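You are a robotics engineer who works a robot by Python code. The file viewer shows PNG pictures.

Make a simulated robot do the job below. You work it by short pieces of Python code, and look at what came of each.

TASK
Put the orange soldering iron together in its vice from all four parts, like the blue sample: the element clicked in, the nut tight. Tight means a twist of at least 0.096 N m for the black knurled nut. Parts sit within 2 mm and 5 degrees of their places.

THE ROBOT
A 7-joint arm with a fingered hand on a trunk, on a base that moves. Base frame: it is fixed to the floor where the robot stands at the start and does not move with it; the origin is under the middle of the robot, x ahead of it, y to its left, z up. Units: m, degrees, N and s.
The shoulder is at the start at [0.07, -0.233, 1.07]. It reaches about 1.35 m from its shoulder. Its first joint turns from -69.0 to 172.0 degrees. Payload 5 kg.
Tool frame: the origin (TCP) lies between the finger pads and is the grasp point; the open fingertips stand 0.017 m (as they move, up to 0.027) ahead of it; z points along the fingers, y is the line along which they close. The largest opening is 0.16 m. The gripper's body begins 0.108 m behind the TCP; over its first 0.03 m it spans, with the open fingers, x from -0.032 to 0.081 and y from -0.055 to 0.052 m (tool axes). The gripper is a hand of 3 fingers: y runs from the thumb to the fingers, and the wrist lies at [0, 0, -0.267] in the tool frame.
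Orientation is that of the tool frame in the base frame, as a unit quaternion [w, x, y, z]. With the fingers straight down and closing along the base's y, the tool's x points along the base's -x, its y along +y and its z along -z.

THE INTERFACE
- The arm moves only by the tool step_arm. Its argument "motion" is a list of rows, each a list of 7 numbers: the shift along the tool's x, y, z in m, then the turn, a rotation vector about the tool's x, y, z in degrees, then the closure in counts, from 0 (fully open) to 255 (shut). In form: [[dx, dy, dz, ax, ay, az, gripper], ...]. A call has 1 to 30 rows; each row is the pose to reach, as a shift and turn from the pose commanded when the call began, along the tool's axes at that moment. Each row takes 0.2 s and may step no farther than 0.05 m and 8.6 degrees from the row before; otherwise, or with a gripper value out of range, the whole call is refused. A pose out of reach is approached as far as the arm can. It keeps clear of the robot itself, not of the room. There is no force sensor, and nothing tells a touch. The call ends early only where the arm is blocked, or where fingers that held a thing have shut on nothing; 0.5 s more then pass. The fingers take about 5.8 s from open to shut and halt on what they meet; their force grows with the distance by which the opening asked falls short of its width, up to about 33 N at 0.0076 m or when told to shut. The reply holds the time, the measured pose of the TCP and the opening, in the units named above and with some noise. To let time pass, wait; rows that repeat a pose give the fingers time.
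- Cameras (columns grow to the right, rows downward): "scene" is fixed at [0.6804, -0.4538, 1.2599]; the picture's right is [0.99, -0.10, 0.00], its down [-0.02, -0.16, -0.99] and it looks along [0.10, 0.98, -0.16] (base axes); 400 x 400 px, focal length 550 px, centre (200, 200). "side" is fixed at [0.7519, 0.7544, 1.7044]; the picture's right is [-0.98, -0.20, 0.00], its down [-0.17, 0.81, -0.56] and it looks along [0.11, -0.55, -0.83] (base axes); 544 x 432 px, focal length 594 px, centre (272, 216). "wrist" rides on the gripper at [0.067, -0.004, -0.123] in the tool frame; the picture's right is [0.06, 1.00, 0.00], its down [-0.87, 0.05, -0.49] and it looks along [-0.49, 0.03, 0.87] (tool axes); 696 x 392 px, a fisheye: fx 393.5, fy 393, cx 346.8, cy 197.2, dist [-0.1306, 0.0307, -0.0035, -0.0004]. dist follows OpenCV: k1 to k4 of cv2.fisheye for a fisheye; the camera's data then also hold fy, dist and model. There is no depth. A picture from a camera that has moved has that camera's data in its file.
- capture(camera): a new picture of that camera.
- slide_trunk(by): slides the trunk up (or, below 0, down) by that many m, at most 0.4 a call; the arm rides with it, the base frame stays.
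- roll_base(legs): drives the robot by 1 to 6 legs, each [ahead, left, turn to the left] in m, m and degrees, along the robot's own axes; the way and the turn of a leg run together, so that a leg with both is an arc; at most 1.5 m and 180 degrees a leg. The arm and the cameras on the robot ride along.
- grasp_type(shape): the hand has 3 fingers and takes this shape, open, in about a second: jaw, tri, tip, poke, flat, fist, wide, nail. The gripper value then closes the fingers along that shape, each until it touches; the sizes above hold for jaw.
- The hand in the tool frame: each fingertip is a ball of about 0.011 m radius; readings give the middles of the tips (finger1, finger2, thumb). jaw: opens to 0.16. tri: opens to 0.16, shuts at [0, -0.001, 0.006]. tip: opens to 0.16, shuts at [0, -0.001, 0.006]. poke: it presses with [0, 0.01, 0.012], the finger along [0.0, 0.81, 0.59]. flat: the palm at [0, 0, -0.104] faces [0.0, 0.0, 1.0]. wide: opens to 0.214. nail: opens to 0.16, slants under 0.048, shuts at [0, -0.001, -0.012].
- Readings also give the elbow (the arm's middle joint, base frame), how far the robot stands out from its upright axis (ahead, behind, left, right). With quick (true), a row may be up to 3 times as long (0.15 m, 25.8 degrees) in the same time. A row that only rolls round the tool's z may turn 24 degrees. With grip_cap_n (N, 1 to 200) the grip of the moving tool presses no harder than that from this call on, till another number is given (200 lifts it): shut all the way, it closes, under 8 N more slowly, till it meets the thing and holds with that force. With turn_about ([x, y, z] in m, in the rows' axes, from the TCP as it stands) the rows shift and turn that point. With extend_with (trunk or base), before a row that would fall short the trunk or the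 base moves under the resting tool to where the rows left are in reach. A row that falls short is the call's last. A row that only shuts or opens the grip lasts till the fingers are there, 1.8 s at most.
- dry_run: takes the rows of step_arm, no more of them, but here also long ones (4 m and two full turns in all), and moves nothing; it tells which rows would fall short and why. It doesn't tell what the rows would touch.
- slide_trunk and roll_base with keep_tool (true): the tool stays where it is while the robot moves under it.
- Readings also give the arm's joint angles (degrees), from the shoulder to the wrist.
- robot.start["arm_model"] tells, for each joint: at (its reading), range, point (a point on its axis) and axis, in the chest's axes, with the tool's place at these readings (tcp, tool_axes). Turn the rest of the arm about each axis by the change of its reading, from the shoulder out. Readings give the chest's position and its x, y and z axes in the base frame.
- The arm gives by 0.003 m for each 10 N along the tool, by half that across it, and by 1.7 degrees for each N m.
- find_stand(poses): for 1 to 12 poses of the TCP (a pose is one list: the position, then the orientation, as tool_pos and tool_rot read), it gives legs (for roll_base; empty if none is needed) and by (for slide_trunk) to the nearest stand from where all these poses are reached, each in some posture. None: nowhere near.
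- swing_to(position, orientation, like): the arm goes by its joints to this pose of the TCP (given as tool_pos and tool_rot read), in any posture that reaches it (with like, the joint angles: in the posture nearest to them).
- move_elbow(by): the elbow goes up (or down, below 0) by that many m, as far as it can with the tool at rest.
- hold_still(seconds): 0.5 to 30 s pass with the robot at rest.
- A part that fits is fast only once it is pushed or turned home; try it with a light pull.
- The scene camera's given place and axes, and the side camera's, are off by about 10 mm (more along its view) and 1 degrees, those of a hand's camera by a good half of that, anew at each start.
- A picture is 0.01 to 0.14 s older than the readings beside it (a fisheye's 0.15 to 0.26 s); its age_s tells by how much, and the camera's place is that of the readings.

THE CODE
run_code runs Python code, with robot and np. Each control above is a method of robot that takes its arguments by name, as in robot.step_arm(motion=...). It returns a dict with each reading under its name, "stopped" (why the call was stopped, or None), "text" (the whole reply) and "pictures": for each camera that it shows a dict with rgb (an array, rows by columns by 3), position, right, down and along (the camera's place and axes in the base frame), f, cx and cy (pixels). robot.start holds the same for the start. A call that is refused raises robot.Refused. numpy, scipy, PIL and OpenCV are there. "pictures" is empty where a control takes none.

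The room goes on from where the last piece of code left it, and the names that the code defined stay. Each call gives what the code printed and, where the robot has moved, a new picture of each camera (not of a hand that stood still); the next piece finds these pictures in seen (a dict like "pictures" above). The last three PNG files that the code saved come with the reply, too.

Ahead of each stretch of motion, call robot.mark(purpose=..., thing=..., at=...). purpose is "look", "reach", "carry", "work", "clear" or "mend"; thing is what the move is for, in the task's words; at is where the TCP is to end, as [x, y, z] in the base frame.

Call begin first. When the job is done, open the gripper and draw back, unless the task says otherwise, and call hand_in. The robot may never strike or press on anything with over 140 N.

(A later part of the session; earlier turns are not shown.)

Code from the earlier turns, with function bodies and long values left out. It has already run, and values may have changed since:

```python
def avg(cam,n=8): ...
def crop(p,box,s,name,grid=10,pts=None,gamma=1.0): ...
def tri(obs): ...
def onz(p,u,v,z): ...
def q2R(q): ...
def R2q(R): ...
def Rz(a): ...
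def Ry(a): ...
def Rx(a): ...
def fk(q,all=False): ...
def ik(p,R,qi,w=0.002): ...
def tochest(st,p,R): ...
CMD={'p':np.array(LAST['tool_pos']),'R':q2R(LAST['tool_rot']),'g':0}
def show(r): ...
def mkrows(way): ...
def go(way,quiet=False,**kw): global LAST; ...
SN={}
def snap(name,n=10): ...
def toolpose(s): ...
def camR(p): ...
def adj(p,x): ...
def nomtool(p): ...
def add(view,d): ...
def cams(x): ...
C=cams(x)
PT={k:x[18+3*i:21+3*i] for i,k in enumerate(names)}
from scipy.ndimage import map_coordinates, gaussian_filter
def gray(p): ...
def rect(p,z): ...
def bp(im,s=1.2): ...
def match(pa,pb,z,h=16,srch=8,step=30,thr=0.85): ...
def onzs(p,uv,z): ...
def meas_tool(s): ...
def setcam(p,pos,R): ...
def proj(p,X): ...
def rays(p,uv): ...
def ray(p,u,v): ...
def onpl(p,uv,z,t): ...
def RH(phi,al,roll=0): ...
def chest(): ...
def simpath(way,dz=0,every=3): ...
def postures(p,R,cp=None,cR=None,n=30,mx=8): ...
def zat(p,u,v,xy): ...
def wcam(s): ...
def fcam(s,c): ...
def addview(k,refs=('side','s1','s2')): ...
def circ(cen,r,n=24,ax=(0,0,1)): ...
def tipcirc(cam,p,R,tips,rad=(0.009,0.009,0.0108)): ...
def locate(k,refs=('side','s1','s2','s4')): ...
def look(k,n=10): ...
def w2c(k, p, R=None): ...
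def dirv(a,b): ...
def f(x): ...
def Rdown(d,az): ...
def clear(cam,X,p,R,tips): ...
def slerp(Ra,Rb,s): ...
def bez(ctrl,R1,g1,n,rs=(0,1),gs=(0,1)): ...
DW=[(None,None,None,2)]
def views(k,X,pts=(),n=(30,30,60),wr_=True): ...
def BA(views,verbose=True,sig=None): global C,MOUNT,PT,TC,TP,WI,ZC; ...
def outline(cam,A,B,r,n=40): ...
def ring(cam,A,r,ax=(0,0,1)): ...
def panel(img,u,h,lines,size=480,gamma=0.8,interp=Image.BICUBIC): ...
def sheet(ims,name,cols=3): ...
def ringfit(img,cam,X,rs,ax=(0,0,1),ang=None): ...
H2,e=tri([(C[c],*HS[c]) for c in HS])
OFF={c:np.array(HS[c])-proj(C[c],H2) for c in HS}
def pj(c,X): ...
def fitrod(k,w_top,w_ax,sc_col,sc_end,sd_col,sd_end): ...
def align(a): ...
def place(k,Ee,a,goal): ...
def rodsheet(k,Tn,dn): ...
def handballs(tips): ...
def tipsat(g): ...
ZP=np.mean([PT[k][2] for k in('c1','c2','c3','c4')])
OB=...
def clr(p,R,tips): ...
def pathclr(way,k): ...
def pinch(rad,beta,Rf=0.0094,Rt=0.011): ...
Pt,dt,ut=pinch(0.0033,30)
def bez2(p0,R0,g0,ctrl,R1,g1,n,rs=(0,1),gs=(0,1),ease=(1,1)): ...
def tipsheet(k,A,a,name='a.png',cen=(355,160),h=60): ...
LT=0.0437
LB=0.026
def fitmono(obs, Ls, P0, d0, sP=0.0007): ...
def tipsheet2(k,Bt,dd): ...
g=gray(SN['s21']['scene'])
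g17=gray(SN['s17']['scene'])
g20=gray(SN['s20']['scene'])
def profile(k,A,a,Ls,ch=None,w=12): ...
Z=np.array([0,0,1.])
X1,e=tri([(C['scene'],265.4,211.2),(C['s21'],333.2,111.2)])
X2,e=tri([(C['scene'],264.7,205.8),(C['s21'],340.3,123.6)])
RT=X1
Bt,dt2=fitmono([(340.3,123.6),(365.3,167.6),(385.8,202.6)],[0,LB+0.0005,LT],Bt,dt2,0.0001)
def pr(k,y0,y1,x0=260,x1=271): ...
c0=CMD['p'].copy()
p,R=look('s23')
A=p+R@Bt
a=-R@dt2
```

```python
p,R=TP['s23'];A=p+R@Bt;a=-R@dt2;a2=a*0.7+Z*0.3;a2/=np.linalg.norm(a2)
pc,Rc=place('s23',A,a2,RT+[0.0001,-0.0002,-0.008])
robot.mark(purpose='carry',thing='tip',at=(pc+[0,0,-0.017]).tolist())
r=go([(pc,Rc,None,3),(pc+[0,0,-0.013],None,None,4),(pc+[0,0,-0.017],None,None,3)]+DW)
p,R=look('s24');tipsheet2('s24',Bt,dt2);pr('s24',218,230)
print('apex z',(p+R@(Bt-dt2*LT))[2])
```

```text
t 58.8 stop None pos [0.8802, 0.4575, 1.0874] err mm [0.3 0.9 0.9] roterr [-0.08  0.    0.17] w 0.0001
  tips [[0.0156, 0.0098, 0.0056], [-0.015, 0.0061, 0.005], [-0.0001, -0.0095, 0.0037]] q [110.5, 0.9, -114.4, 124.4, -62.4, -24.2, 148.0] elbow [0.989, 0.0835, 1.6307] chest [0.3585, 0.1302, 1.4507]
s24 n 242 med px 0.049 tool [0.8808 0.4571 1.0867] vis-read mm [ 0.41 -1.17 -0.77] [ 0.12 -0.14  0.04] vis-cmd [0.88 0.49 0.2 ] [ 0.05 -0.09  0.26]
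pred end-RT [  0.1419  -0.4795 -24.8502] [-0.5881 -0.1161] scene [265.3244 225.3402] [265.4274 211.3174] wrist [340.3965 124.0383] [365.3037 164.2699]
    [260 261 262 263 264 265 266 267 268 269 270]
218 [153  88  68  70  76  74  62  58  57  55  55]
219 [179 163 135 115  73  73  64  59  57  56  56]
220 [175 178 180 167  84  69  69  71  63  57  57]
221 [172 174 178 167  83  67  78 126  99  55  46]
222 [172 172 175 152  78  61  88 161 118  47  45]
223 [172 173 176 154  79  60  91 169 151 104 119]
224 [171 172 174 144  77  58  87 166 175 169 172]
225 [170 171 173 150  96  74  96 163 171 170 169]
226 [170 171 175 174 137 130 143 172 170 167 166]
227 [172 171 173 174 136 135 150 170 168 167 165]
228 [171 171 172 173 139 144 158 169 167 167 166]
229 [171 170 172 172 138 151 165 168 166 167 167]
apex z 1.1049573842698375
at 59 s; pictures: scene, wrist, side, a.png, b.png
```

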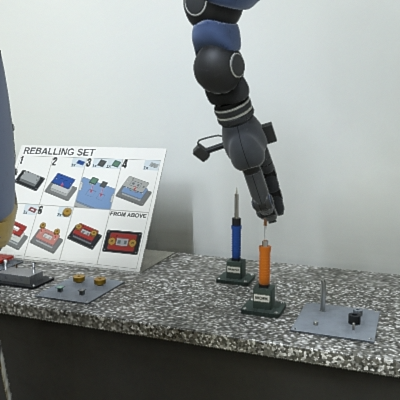

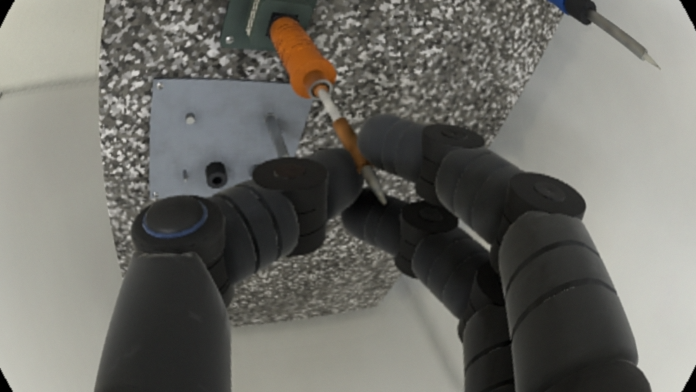

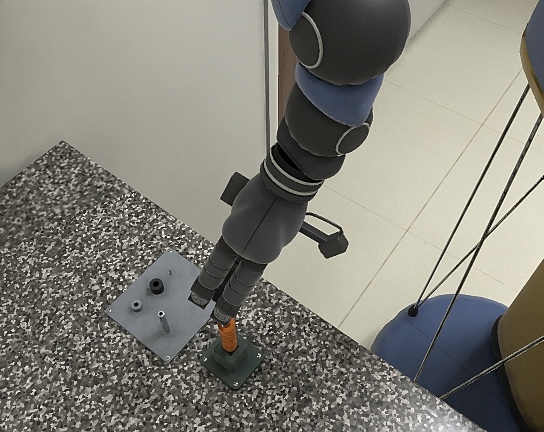

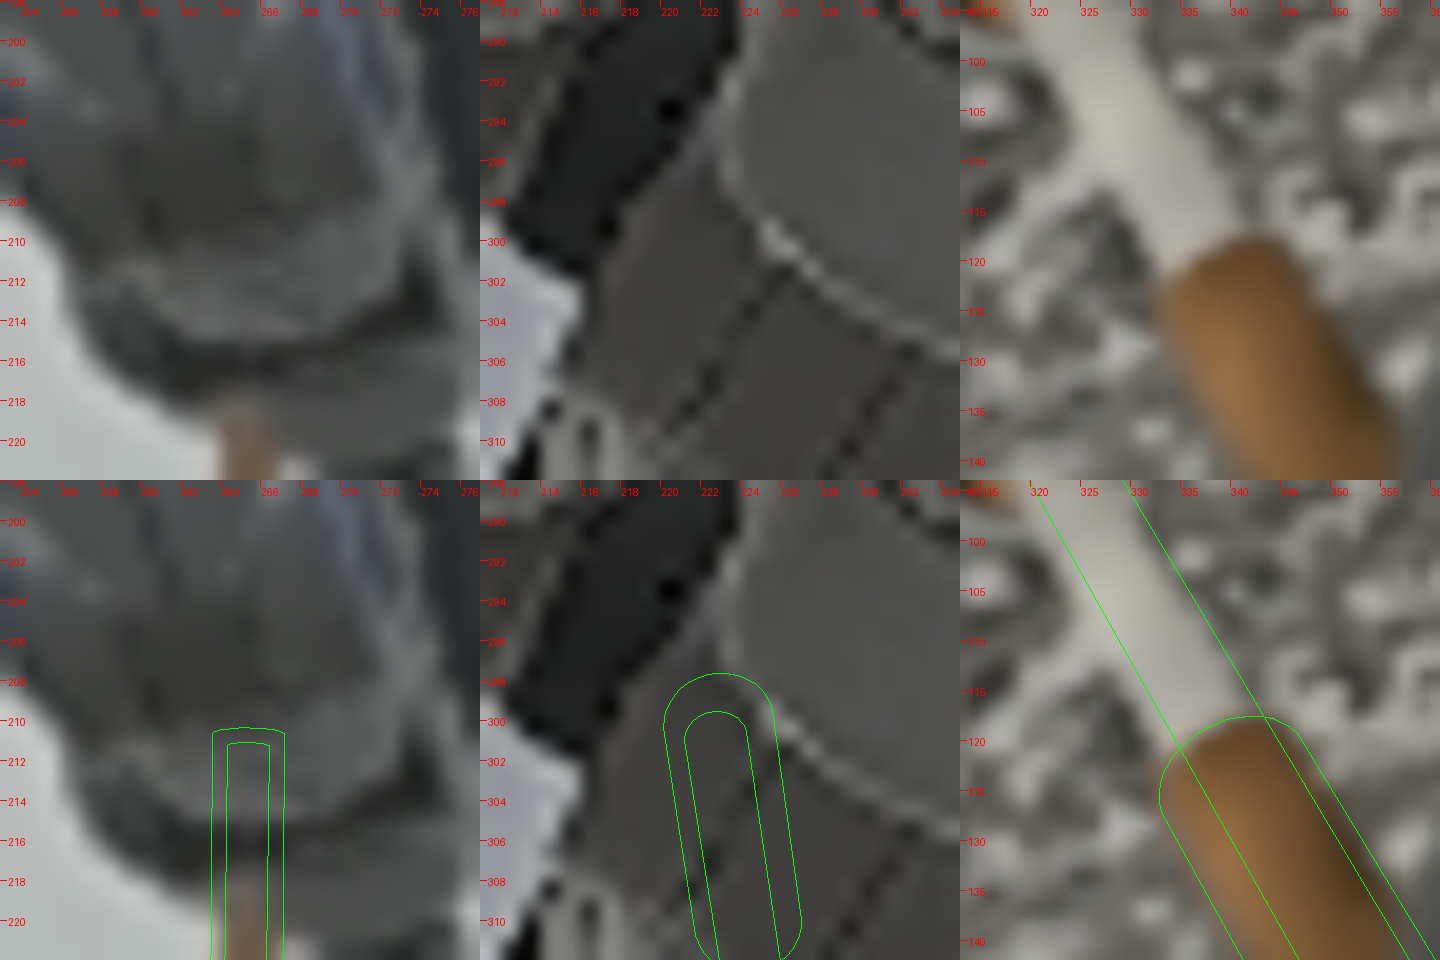

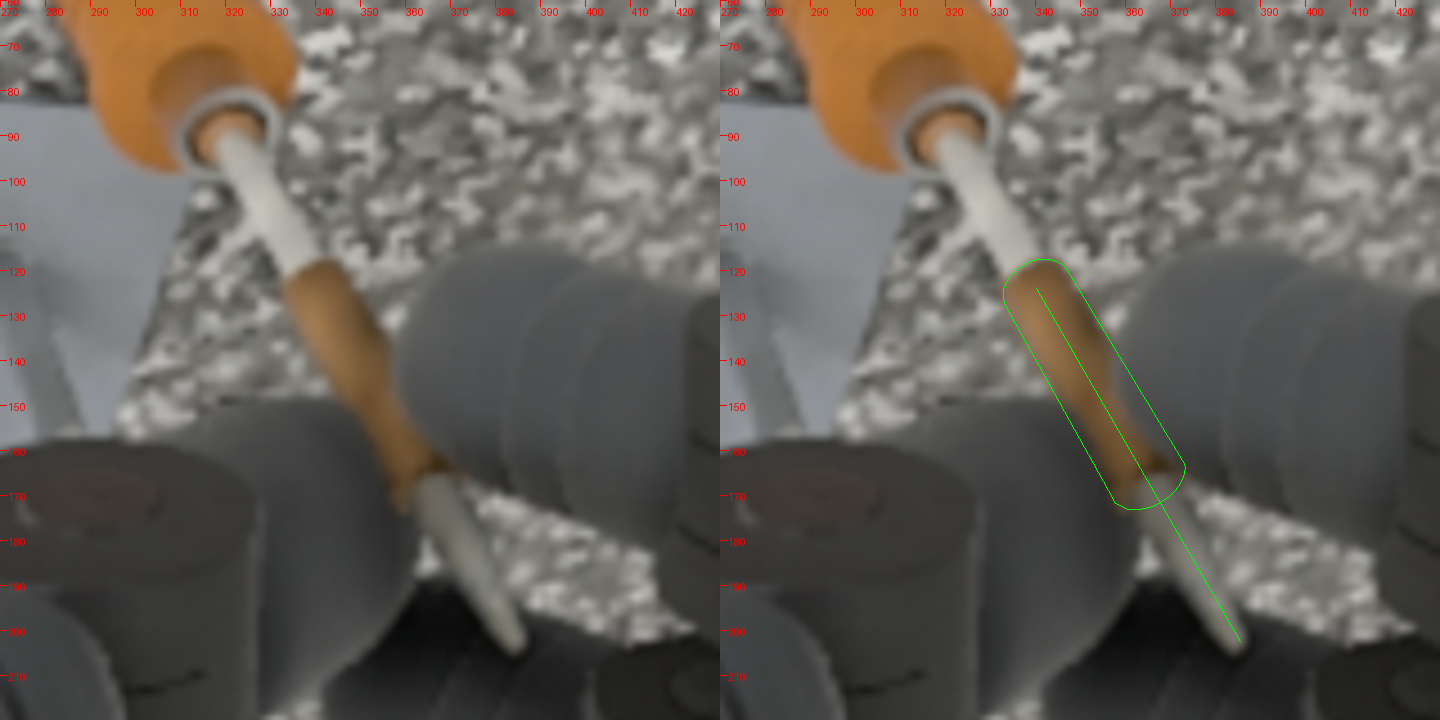

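```python
c0=CMD['p'].copy()
r=go([(c0+[0,0.0001,-0.0018],None,None,2),(None,None,None,1)])
p,R=look('s25');tipsheet('s25',p+R@Bt,-R@dt2,'a.png',cen=(350,140),h=80);print('apex z',(p+R@(Bt-dt2*LT))[2])
robot.mark(purpose='clear',thing='tip',at=CMD['p'].tolist())
r=go([(None,None,230,1)]+DW)
p,R=look('s26');tipsheet('s26',np.r_[RT[:2],1.0608],Z,'b.png',cen=(350,140),h=80);pr('s26',220,230)
```

```text
t 59.5 stop None pos [0.8819, 0.4589, 1.0866] err mm [2.  2.2 1.9] roterr [ 0.03 -0.01  0.19] w 0.0001
  tips [[0.0156, 0.0098, 0.0056], [-0.015, 0.0061, 0.005], [0.0002, -0.0077, 0.004]] q [110.3, 0.8, -114.5, 124.3, -62.3, -24.4, 147.9] elbow [0.9854, 0.083, 1.6306] chest [0.3582, 0.13, 1.4507]
s25 n 251 med px 0.045 tool [0.8805 0.4576 1.0862] vis-read mm [-0.3  -1.81  0.64] [ 0.05 -0.15  0.11] vis-cmd [0.64 0.92 1.47] [ 0.07 -0.1   0.28]
apex z 1.1044198505582188
t 61.1 stop None pos [0.881, 0.4583, 1.0848] err mm [1.1 1.6 0.1] roterr [-0.08  0.    0.17] w 0.0156
  tips [[0.0154, 0.0191, 0.0075], [-0.0148, 0.0179, 0.0065], [-0.0006, -0.0196, 0.0054]] q [110.2, 0.8, -114.6, 124.2, -62.3, -24.4, 147.9] elbow [0.9902, 0.0835, 1.6309] chest [0.3585, 0.1302, 1.4507]
s26 n 352 med px 0.049 tool [0.881  0.4578 1.0842] vis-read mm [ 0.17 -0.88  0.2 ] [ 0.08 -0.12  0.05] vis-cmd [ 1.1   1.15 -0.5 ] [ 0.05 -0.08  0.27]
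    [260 261 262 263 264 265 266 267 268 269 270]
220 [184 101  28  20  24  29  33  28  31  36  42]
221 [182 149  65  35  35  41  47  40  40  36  40]
222 [179 179 123 105  71  64  56  50  47  46  50]
223 [173 177 180 166  86  73  63  55  50  50  51]
224 [172 173 177 148  77  67  66  54  49  52  54]
225 [171 172 173 149 113  82  94  83  58  51  53]
226 [171 171 173 176 175 134 163 162 106  50  40]
227 [172 170 172 173 142 126 166 174 130  51  33]
228 [172 170 172 172 133 132 164 173 147 102 100]
229 [170 170 172 171 135 139 162 172 172 172 173]
at 61 s; pictures: scene, wrist, side, a.png, b.png
```

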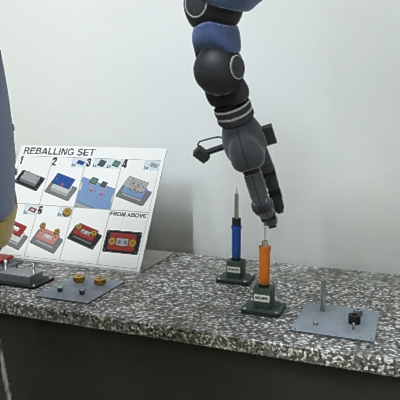

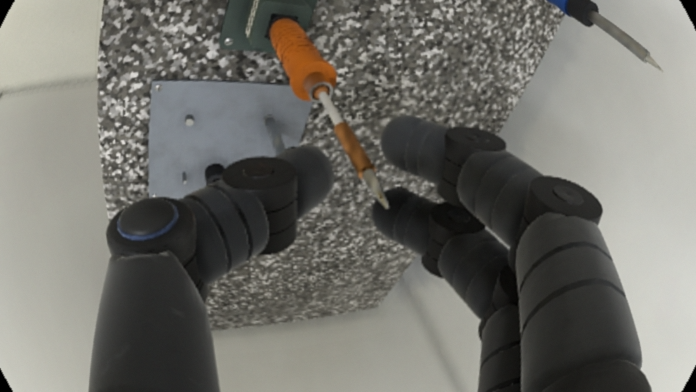

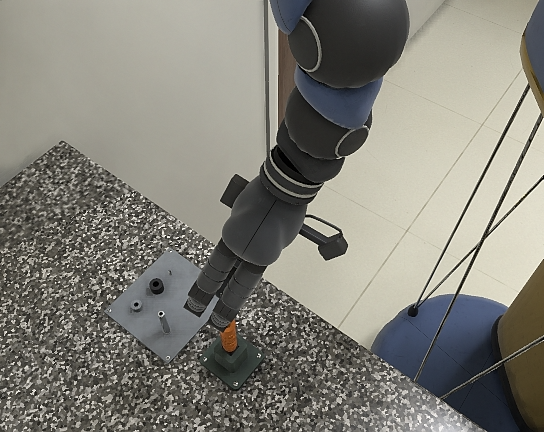

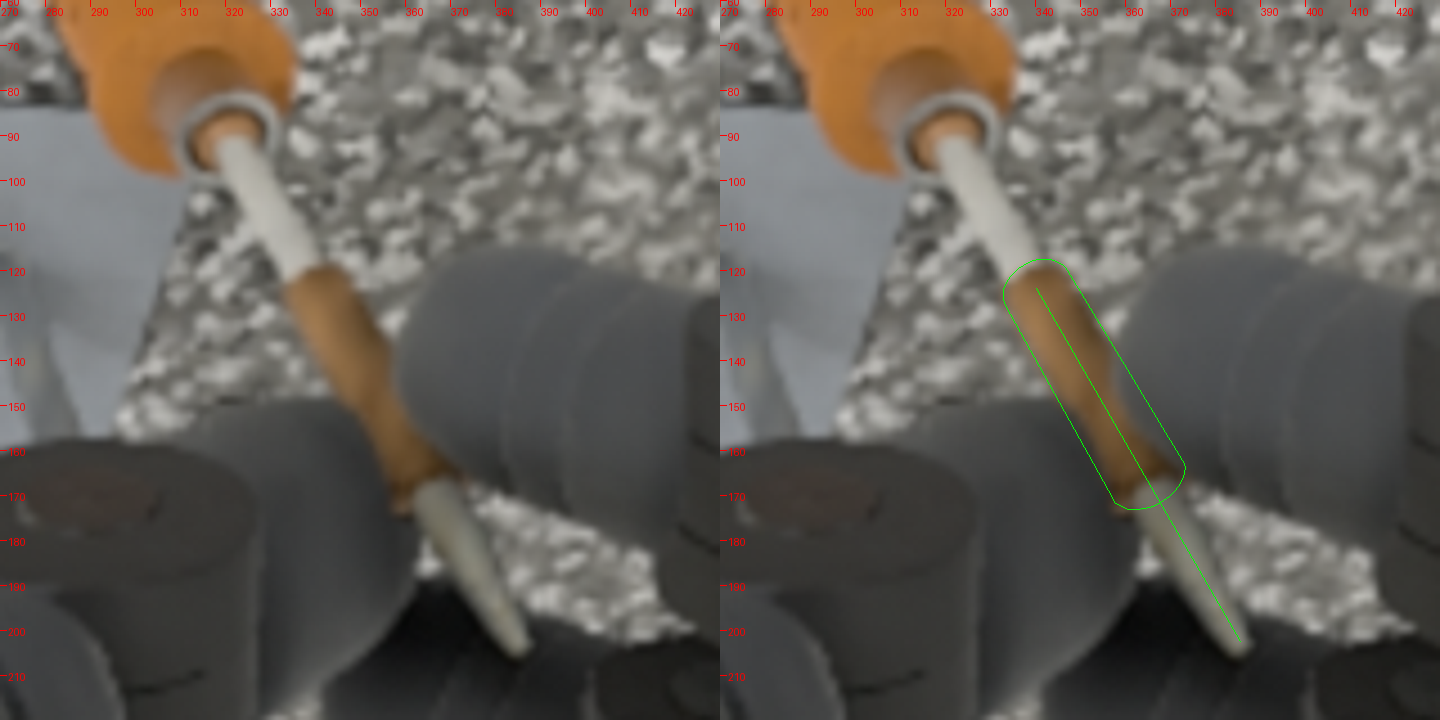

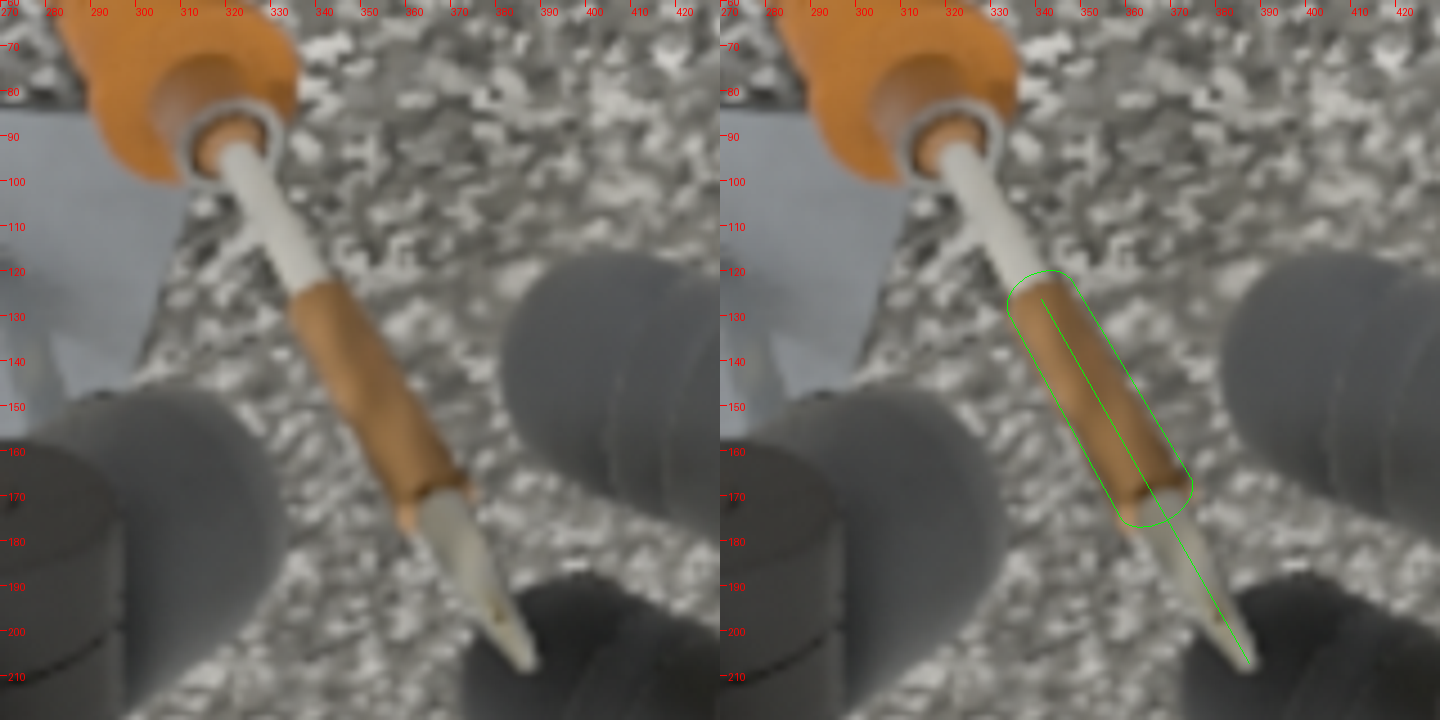

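```python
print('tip pinch pt in hand',(Bt-dt2*0.0205)*1000,Pt*1000)
_hb=handballs
def handballs(tips):
    B,rr=_hb(tips);return np.r_[B,[[0.08,0,-0.14],[0.05,0,-0.15],[-0.045,0,-0.15]]],np.r_[rr,[0.028,0.02,0.025]]
OB['rod']=(H2[:2],0.0032,1.105);OB['tip']=(PT['tip_top'][:2],0.002,ZP+0.013)
Ps,ds,us=pinch(0.0043,30);Ps=Ps+us*0.0013
SL=(PT['sl_top'][:2]+PT['sl_bot'][:2])/2
Rs=Rdown(ds,60);Gs=np.r_[SL,ZP+0.039];pg=Gs-Rs@Ps
print(clr(pg,Rs,tipsat(229)))
pc,Rc=w2c('s26',pg,Rs)
up=CMD['p']+[0,0,0.04]
way=[(CMD['p']+[0,0,0.007],None,None,1),(up,None,None,3)]+bez2(up,CMD['R'],230,[up+[0,0,0.035],np.r_[pc[:2]+[0.015,-0.005],1.16],pc+[0,0,0.032]],Rc,230,14,rs=(0.05,0.8))+DW
pathclr(way,'s26')
t=robot.dry_run(motion=mkrows(way)[0])['text'];print(t)
```

```text
tip pinch pt in hand [9.2452 1.1707 3.0359] [ 7.9444 -0.1365  5.0474]
{'rod': 41.86586197424961, 'handle': 34.06586197424961, 'nut': 27.46564375166373, 'sleeve': 3.2940179863908368, 'tip': 45.682196648510164, 'holder': 28.68246983231192, 'blue': 171.4554534893525, 'plate': 22.47242676406592}
{'rod': (4.6, 1), 'handle': (37.5, 19), 'nut': (54.1, 19), 'sleeve': (9.1, 17), 'tip': (73.5, 19), 'holder': (52.9, 17), 'blue': (122.3, 0), 'plate': (54.6, 19)}
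every row is in reach
fingertips at the last pose, as now bent (base frame): [[0.962, 0.455, 0.982], [0.988, 0.462, 0.994], [0.991, 0.425, 0.978]]
at 61 s; pictures: scene, wrist, side
```

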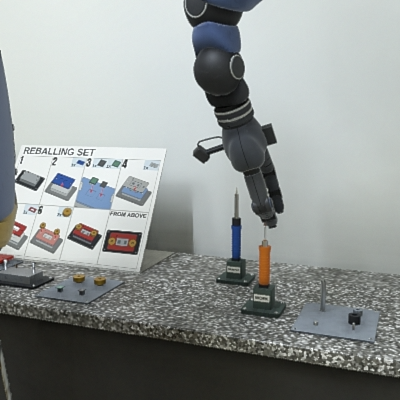

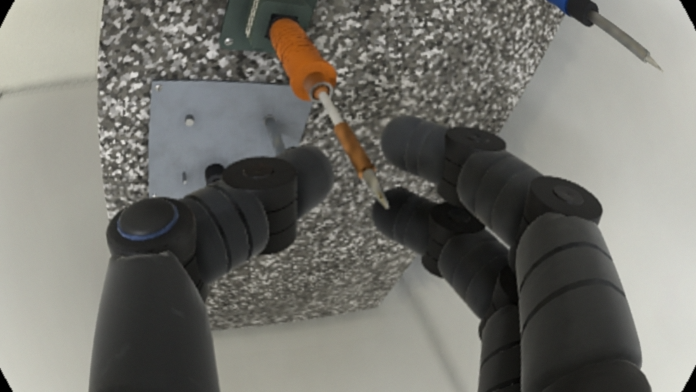

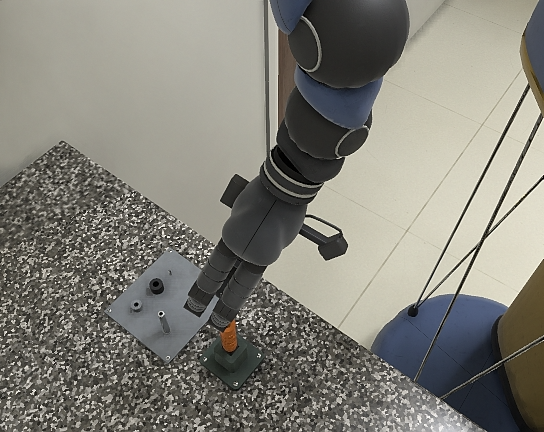

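```python
Ps,ds,us=pinch(0.0043,30);Ps=Ps+us*0.0014+np.cross(us,ds)*0.0007
pg=Gs-Rs@Ps;pc,Rc=w2c('s26',pg,Rs)
way=[(CMD['p']+[0,0,0.007],None,None,1),(up,None,None,3)]+bez2(up,CMD['R'],230,[up+[0,0,0.035],np.r_[pc[:2]+[0.015,-0.005],1.16],pc+[0,0,0.03]],Rc,225,14,rs=(0.05,0.8),gs=(0,0.07))+DW
cl=[round(clr(w[0],w[1],tipsat(w[2]))['rod']) for w in way[2:-1]];print(cl);assert min(cl)>10
robot.mark(purpose='reach',thing='sleeve',at=(pg+[0,0,0.03]).tolist())
r=go(way)
p,R=look('s27');s=SN['s27'];c=C['s27']
LS=PT['sl_top'][2]-ZP;print(LS)
def slsheet(k,A,a,name='a.png',cen=None,h=70):
    c=C[k];L=[outline(c,A,A+a*LS,0.0043),ring(c,A+a*LS,0.0024,a),ring(c,A,0.0053,a)]
    cen=proj(c,A+a*LS*0.55) if cen is None else cen
    sheet([panel(SN[k]['wrist'],cen,h,[],size=720,gamma=.9),panel(SN[k]['wrist'],cen,h,L,size=720,gamma=.9)],name,2)
slsheet('s27',np.r_[SL,ZP],Z)
sheet([panel(s['scene'],(251,215),32,[],size=720,gamma=1.5),panel(s['side'],(224,306),22,[],size=720)],'b.png',2)
```

```text
[12, 15, 21, 24, 28, 33, 39, 46, 47, 43, 40, 42, 42, 41]
t 65.5 stop None pos [0.9819, 0.4409, 0.9871] err mm [0.7 1.7 1.1] roterr [0.04 0.07 0.03] w 0.0188
  tips [[0.0151, 0.02, 0.0067], [-0.0151, 0.0198, 0.0064], [0.0003, -0.0212, 0.0049]] q [99.9, 15.2, -121.8, 115.5, -39.5, -26.5, 83.2] elbow [1.036, -0.0535, 1.5229] chest [0.3597, 0.1272, 1.4496]
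s27 n 511 med px 0.062 tool [0.9827 0.4401 0.9867] vis-read mm [ 0.1  -0.97  0.36] [ 0.04  0.01 -0.06] vis-cmd [1.48 0.88 0.7 ] [ 0.08  0.1  -0.06]
0.05653020524086816
at 66 s; pictures: scene, wrist, side, a.png, b.png
```

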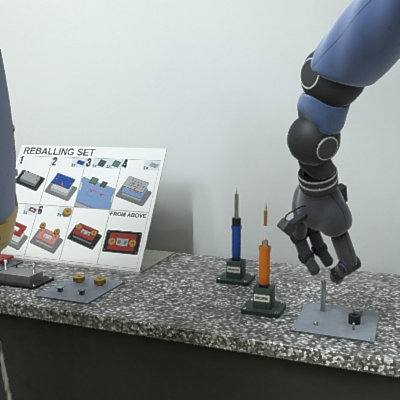

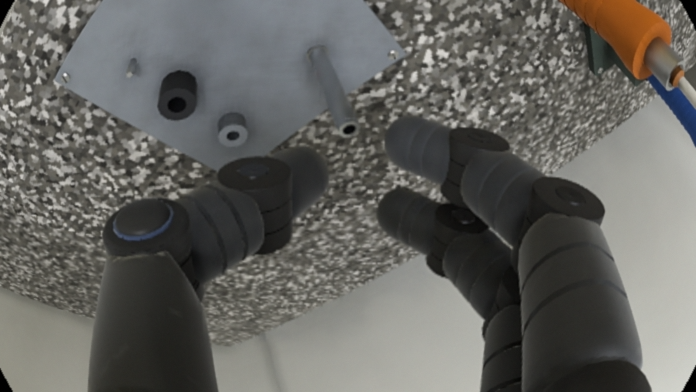

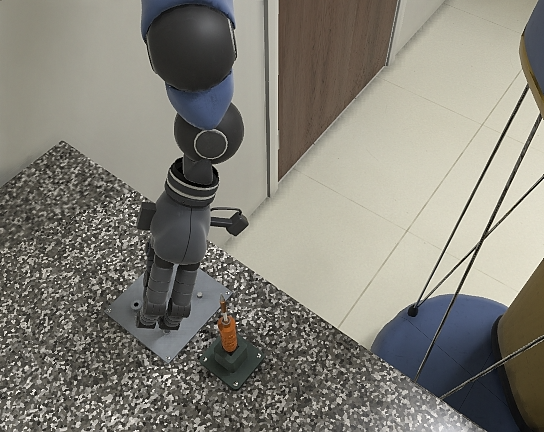

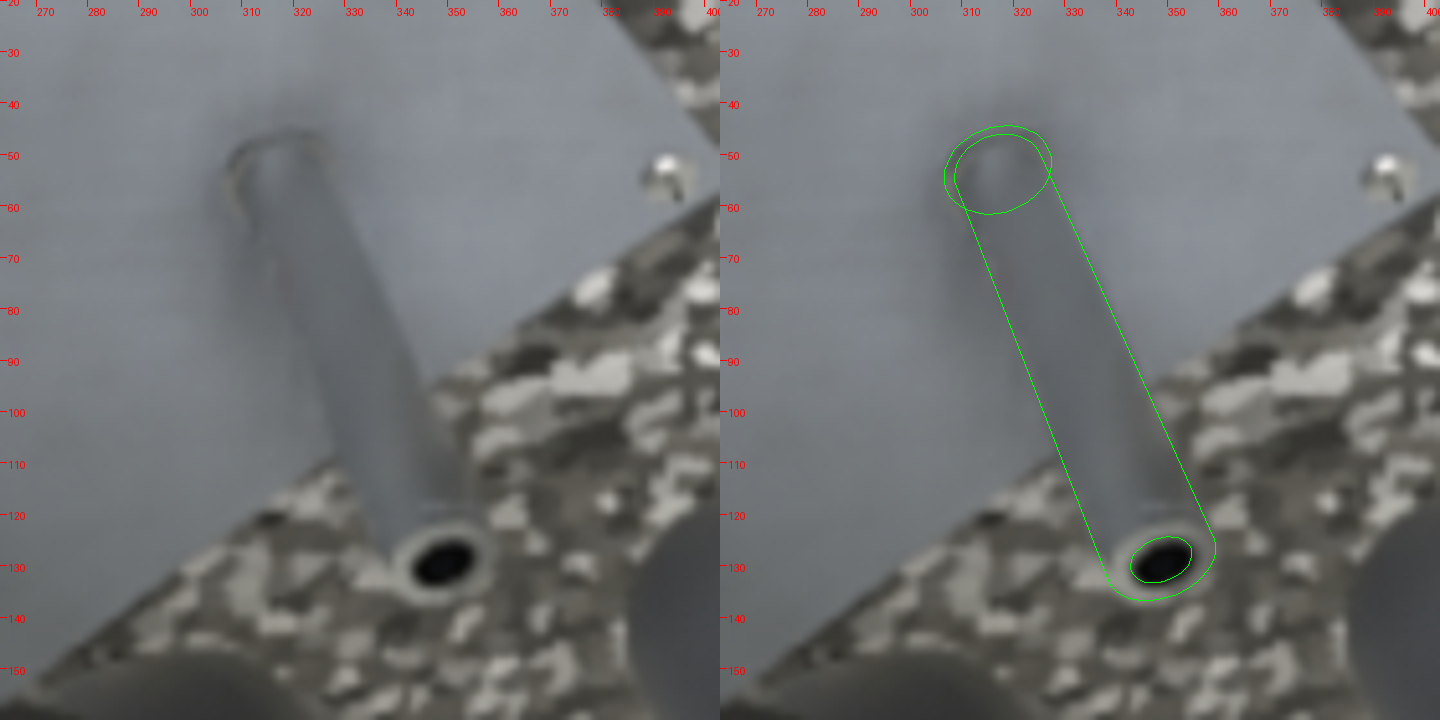

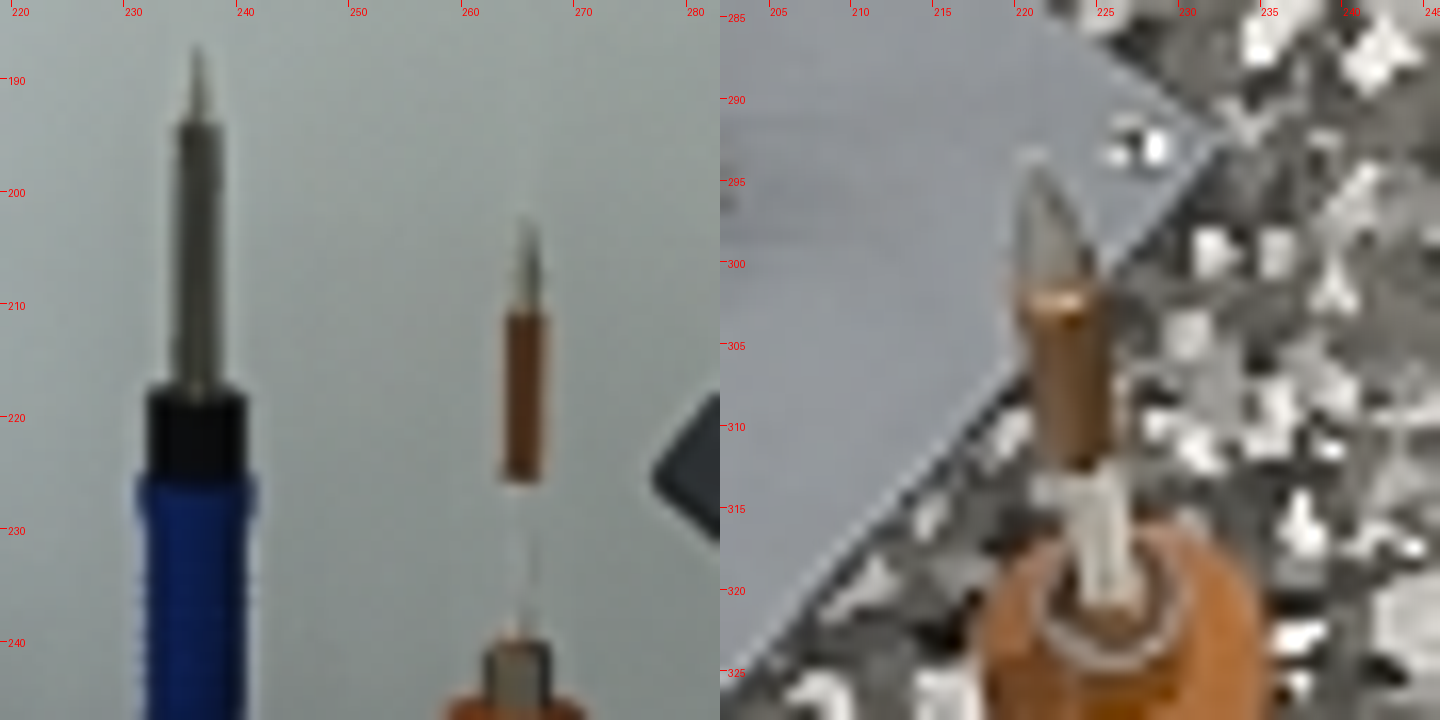

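```python
St=onz(C['s27'],349.1,129.6,PT['sl_top'][2]);print((St-PT['sl_top'])*1000)
SL=(St[:2]+SL)/2;Gs=np.r_[SL,ZP+0.039];pg=Gs-Rs@Ps;pc,Rc=w2c('s27',pg,Rs)
robot.mark(purpose='reach',thing='sleeve',at=pg.tolist())
r=go([(pc+[0,0,0.02],Rc,None,2),(pc,None,None,4)]+DW)
p,R=look('s28');print(R.T@(Gs-p)*1000,Ps*1000,(pg-p)*1000)
slsheet('s28',np.r_[SL,ZP],Z,h=80)
```

```text
[0.4312 0.4024 0.    ]
t 67.5 stop None pos [0.981, 0.4416, 0.9548] err mm [0. 2. 0.] roterr [ 0.1  -0.15 -0.02] w 0.0188
  tips [[0.0151, 0.02, 0.0067], [-0.0151, 0.0198, 0.0064], [0.0003, -0.0212, 0.0049]] q [97.4, 14.7, -123.3, 114.1, -37.2, -28.4, 80.5] elbow [1.0365, -0.0458, 1.5] chest [0.3594, 0.1282, 1.4506]
s28 n 468 med px 0.068 tool [0.9821 0.4404 0.9547] vis-read mm [ 0.78 -0.91  0.26] [-0.01  0.06  0.08] vis-cmd [ 1.12  0.78 -0.1 ] [ 0.1  -0.12  0.12]
[8.512  0.989  4.1898] [9.1665 0.7814 4.7719] [0.3546 0.1017 0.8033]
at 68 s; pictures: scene, wrist, side, a.png
```

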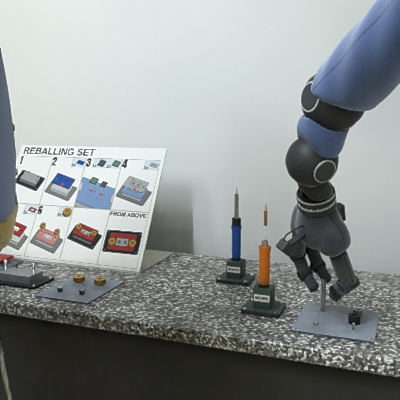

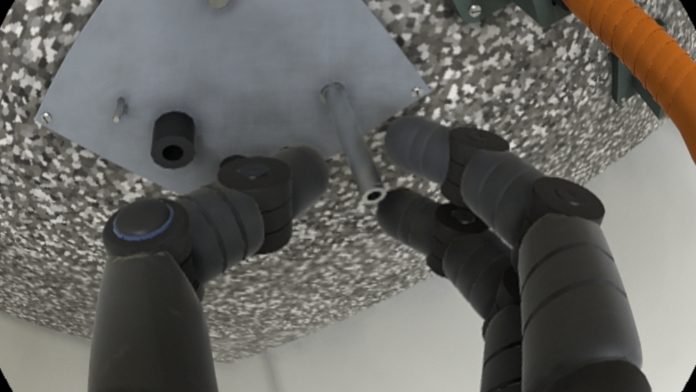

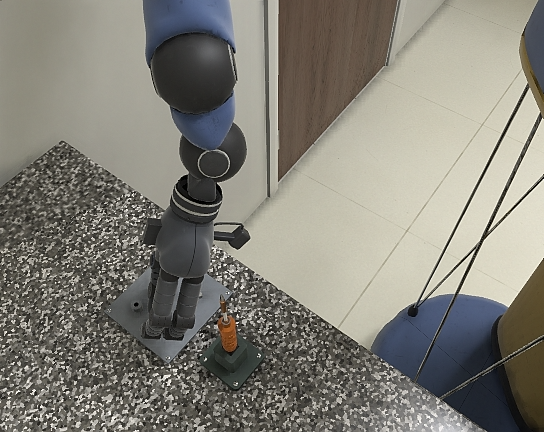

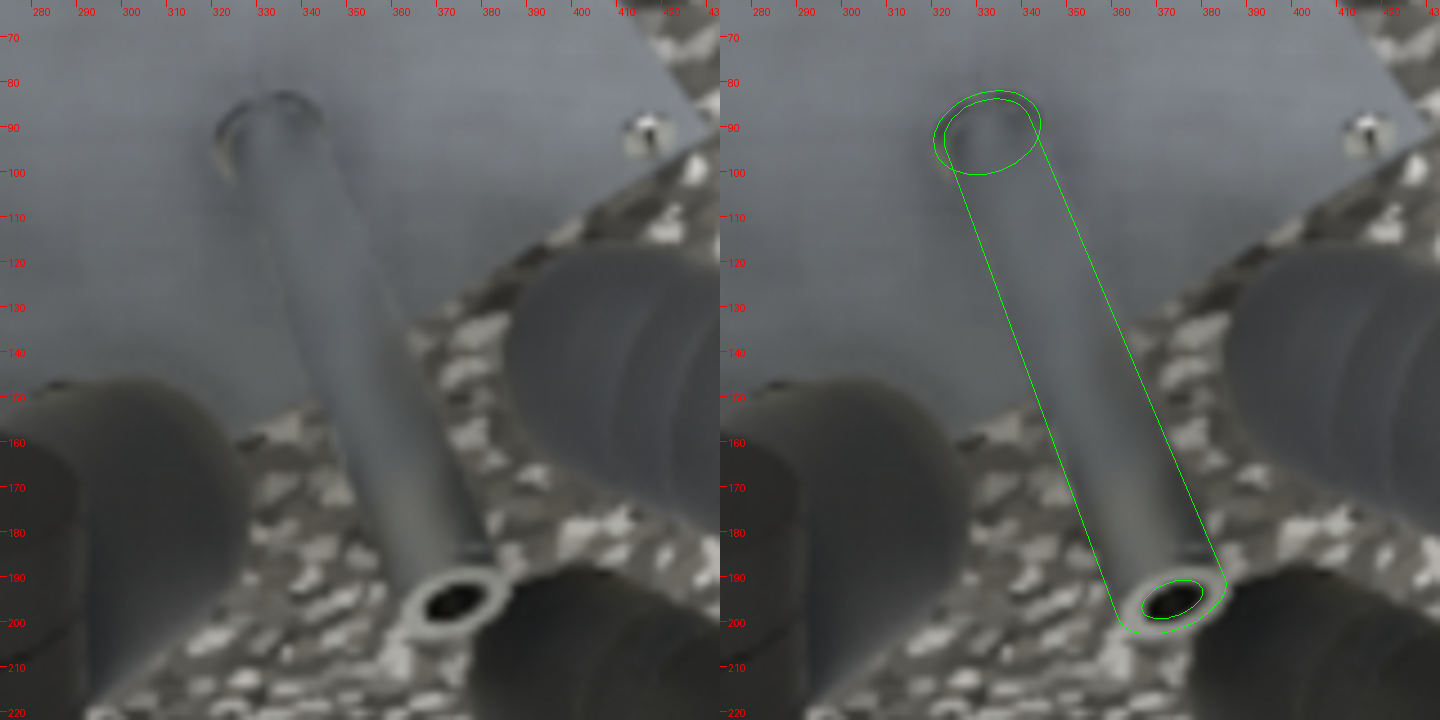

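```python
r=go([(None,None,255,1),(None,None,255,3)],grip_cap_n=7)
p,R=look('s29');slsheet('s29',np.r_[SL,ZP],Z,h=80)
```

```text
t 69.3 stop None pos [0.9809, 0.4417, 0.9548] err mm [-0.1  2.1  0. ] roterr [ 0.21 -0.13 -0.  ] w 0.001
  tips [[0.0141, 0.0103, 0.007], [-0.0144, 0.0056, 0.0035], [-0.0004, -0.0117, 0.0043]] q [97.4, 14.7, -123.3, 114.1, -37.2, -28.4, 80.5] elbow [1.0365, -0.0458, 1.5] chest [0.3594, 0.1283, 1.4506]
s29 n 438 med px 0.06 tool [0.9815 0.441  0.9545] vis-read mm [ 0.32 -0.46  0.09] [-0.07  0.07  0.06] vis-cmd [ 0.54  1.35 -0.28] [ 0.1  -0.09  0.1 ]
at 69 s; pictures: scene, wrist, side, a.png
```

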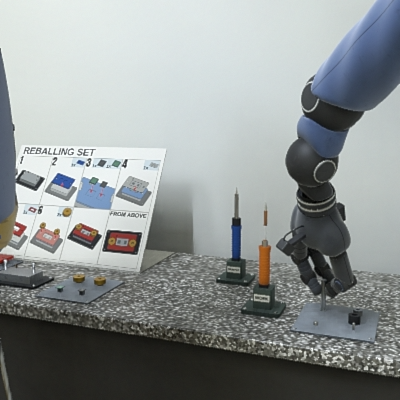

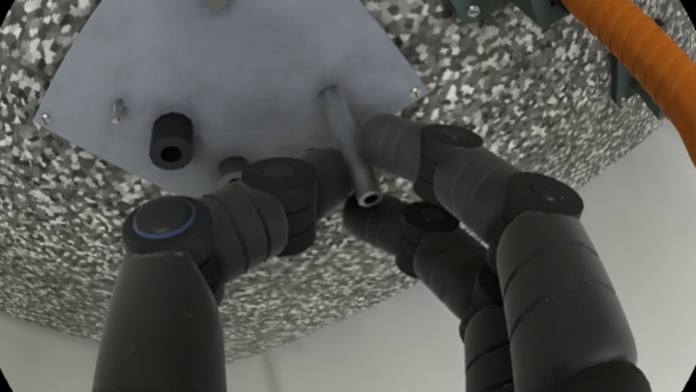

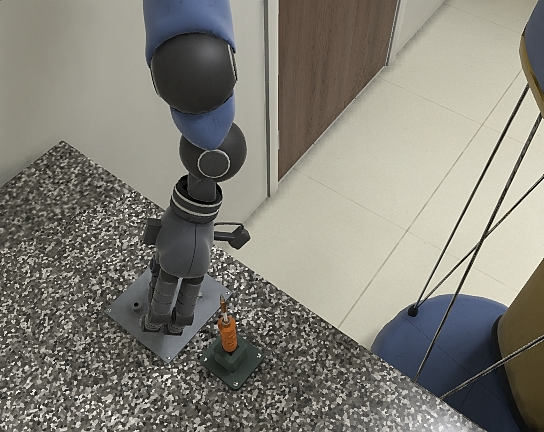

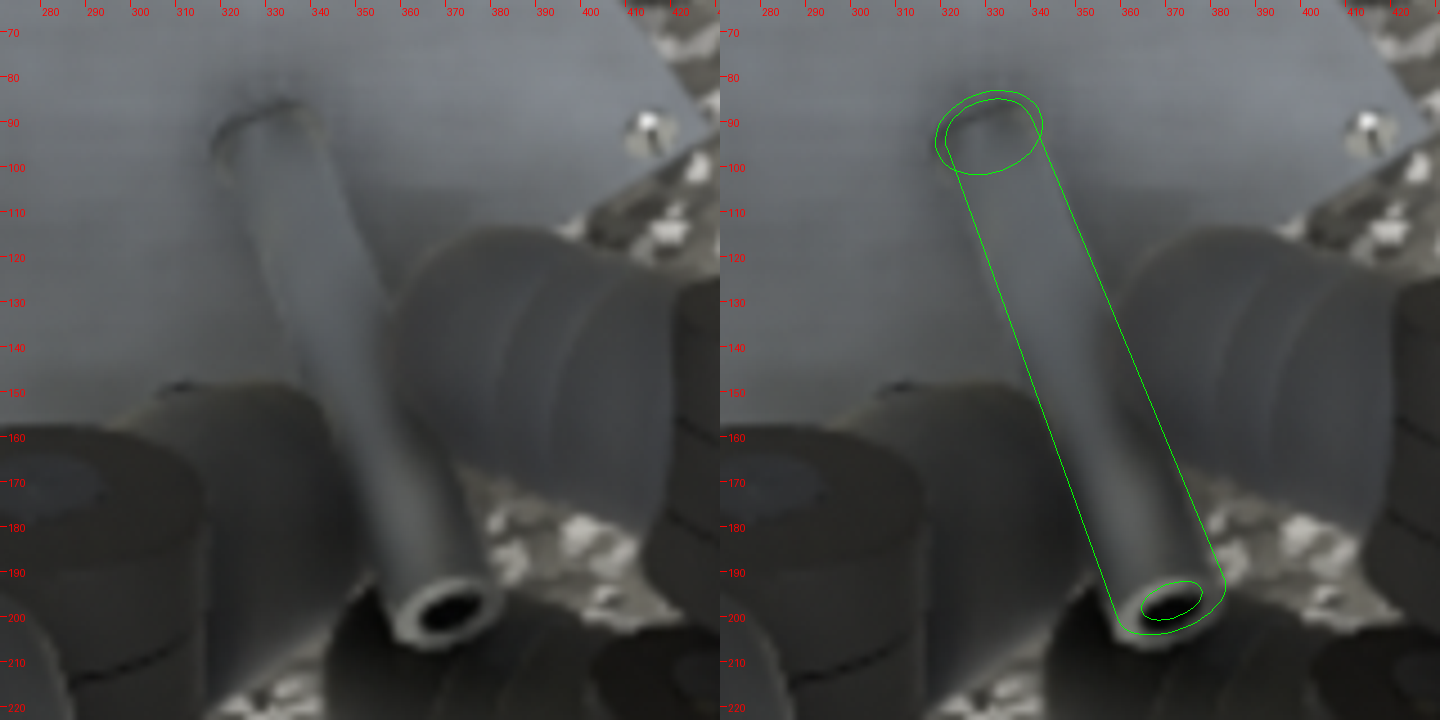

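```python
p,R=TP['s29']
Bs,ds2=fitmono([(330.8,94.8),(371.2,198.7)],[0,LS],R.T@(np.r_[SL,ZP+0.0015]-p),ds);print(Bs*1000,np.degrees((R@-ds2)[:2]))
AP=np.r_[RT[:2]+[0.0003,0],1.1047]
Rr=Rdown(ds2,40);pp=AP+[0,0,0.007]-Rr@Bs;pc,Rc=w2c('s29',pp,Rr)
c0=CMD['p'].copy();up=c0+[0,0,0.014]
way=[(c0+[0,0,0.005],None,None,1),(up,None,None,1)]+bez2(up,CMD['R'],255,[up+[0,0,0.21],pc+[0.035,-0.007,0.04],pc],Rc,255,16,rs=(0.4,0.95))+DW
print([round(clr(w[0],w[1],tipsat(255))['rod']) for w in way[2:-1]])
print([((w[0]+w[1]@Bs-AP)*1000).round().tolist() for w in way[8:-1]])
t=robot.dry_run(motion=mkrows(way)[0])['text'];assert t.startswith('every'),t
robot.mark(purpose='carry',thing='sleeve',at=pp.tolist())
r=go(way)
p,R=look('s30')
def slsheet2(k,Bs,dd,zc=None):
    p,R=TP[k];s=SN[k];A=p+R@Bs;a=-R@dd;ims=[];print('pred end-AP',(A-AP)*1000,np.degrees(a[:2]),'scene',pj('scene',A),pj('scene',A+a*0.02),'side',pj('side',A),'wrist',proj(C[k],A),proj(C[k],A+a*LS))
    for L in (0,1):
        for c in('scene','side'):
            ims.append(panel(s[c],pj(c,A+[0,0,0.003]),15,[outline(C[c],A,A+a*LS,0.0043)+OFF[c],ring(C[c],A,0.0053,a)+OFF[c],outline(C[c],AP-Z*LT,AP-Z*(LT-LB),0.0031)+OFF[c]] if L else []))
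        ims.append(panel(s['wrist'],proj(C[k],A-a*0.004),30,[outline(C[k],A,A+a*LS,0.0043),ring(C[k],A,0.0053,a),outline(C[k],AP-Z*LT,AP-Z*(LT-LB),0.0031)] if L else []))
    sheet(ims,'a.png');slsheet(k,A,a,'b.png',h=90,cen=(345,135))
slsheet2('s30',Bs,ds2);pr('s30',184,200,258,273)
```

```text
res [ 0.1 -0.  -0.  -0.  -0.1 -0.5 -0. ]
[ 23.2836 -11.2268  36.3017] [-0.731 -0.751]
[45, 44, 42, 40, 48, 54, 57, 57, 56, 54, 51, 47, 42, 37, 33, 30]
[[74.0, -18.0, -8.0], [64.0, -16.0, 7.0], [53.0, -13.0, 18.0], [42.0, -11.0, 23.0], [31.0, -9.0, 24.0], [21.0, -6.0, 23.0], [13.0, -5.0, 19.0], [7.0, -3.0, 15.0], [2.0, -2.0, 10.0], [-1.0, -1.0, 7.0]]
t 73.5 stop None pos [0.8812, 0.4602, 1.1556] err mm [ 1.2  0.6 -0.4] roterr [-0.03  0.    0.16] w 0.0011
  tips [[0.0141, 0.0103, 0.007], [-0.0144, 0.0056, 0.0035], [-0.0004, -0.0117, 0.0043]] q [117.2, 2.4, -111.2, 126.0, -62.0, -18.1, 133.4] elbow [0.9657, 0.0629, 1.6939] chest [0.3586, 0.129, 1.4487]
s30 n 392 med px 0.027 tool [0.8811 0.4597 1.1562] vis-read mm [ 0.35 -0.75  0.04] [ 0.11 -0.2   0.04] vis-cmd [1.16 0.1  0.14] [ 0.05 -0.17  0.21]
pred end-AP [ 0.6828 -1.307   7.4154] [-0.0809  0.056 ] scene [266.3875 196.6821] [266.5655 185.241 ] side [220.4328 289.0989] wrist [330.8709  94.7927] [371.2 198.7]
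    [258 259 260 261 262 263 264 265 266 267 268 269 270 271 272]
184 [185 185 185 185 189 192 125  87  97 106 102 160 191 193 192]
185 [185 185 186 186 189 192 127  93 103 112 109 156 187 187 187]
186 [185 185 185 185 188 192 128  95 109 120 116 156 187 185 182]
187 [184 185 185 186 188 190 131  98 115 126 122 156 187 185 183]
188 [183 185 185 185 188 191 146 104 120 129 126 149 186 185 182]
189 [184 183 184 184 187 189 147 107 124 133 130 149 186 184 181]
190 [183 184 184 184 186 188 147 111 127 134 133 149 185 183 181]
191 [182 184 183 183 185 187 150 114 129 135 134 151 185 184 181]
192 [182 183 182 183 185 186 151 115 131 135 136 152 185 184 180]
193 [182 182 182 182 183 186 154 117 131 137 138 152 185 184 181]
194 [182 182 182 182 183 186 164 119 132 139 139 152 185 183 182]
195 [182 182 181 181 183 185 151 115 131 137 138 147 179 183 181]
196 [181 182 181 181 182 182 141 124 135 141 142 153 175 181 180]
197 [181 181 181 181 182 185 184 185 185 182 180 182 182 180 181]
198 [181 181 181 181 181 183 185 185 183 181 179 180 179 179 180]
199 [181 182 180 180 181 181 182 183 178 178 178 179 179 178 179]
at 74 s; pictures: scene, wrist, side, a.png, b.png
```

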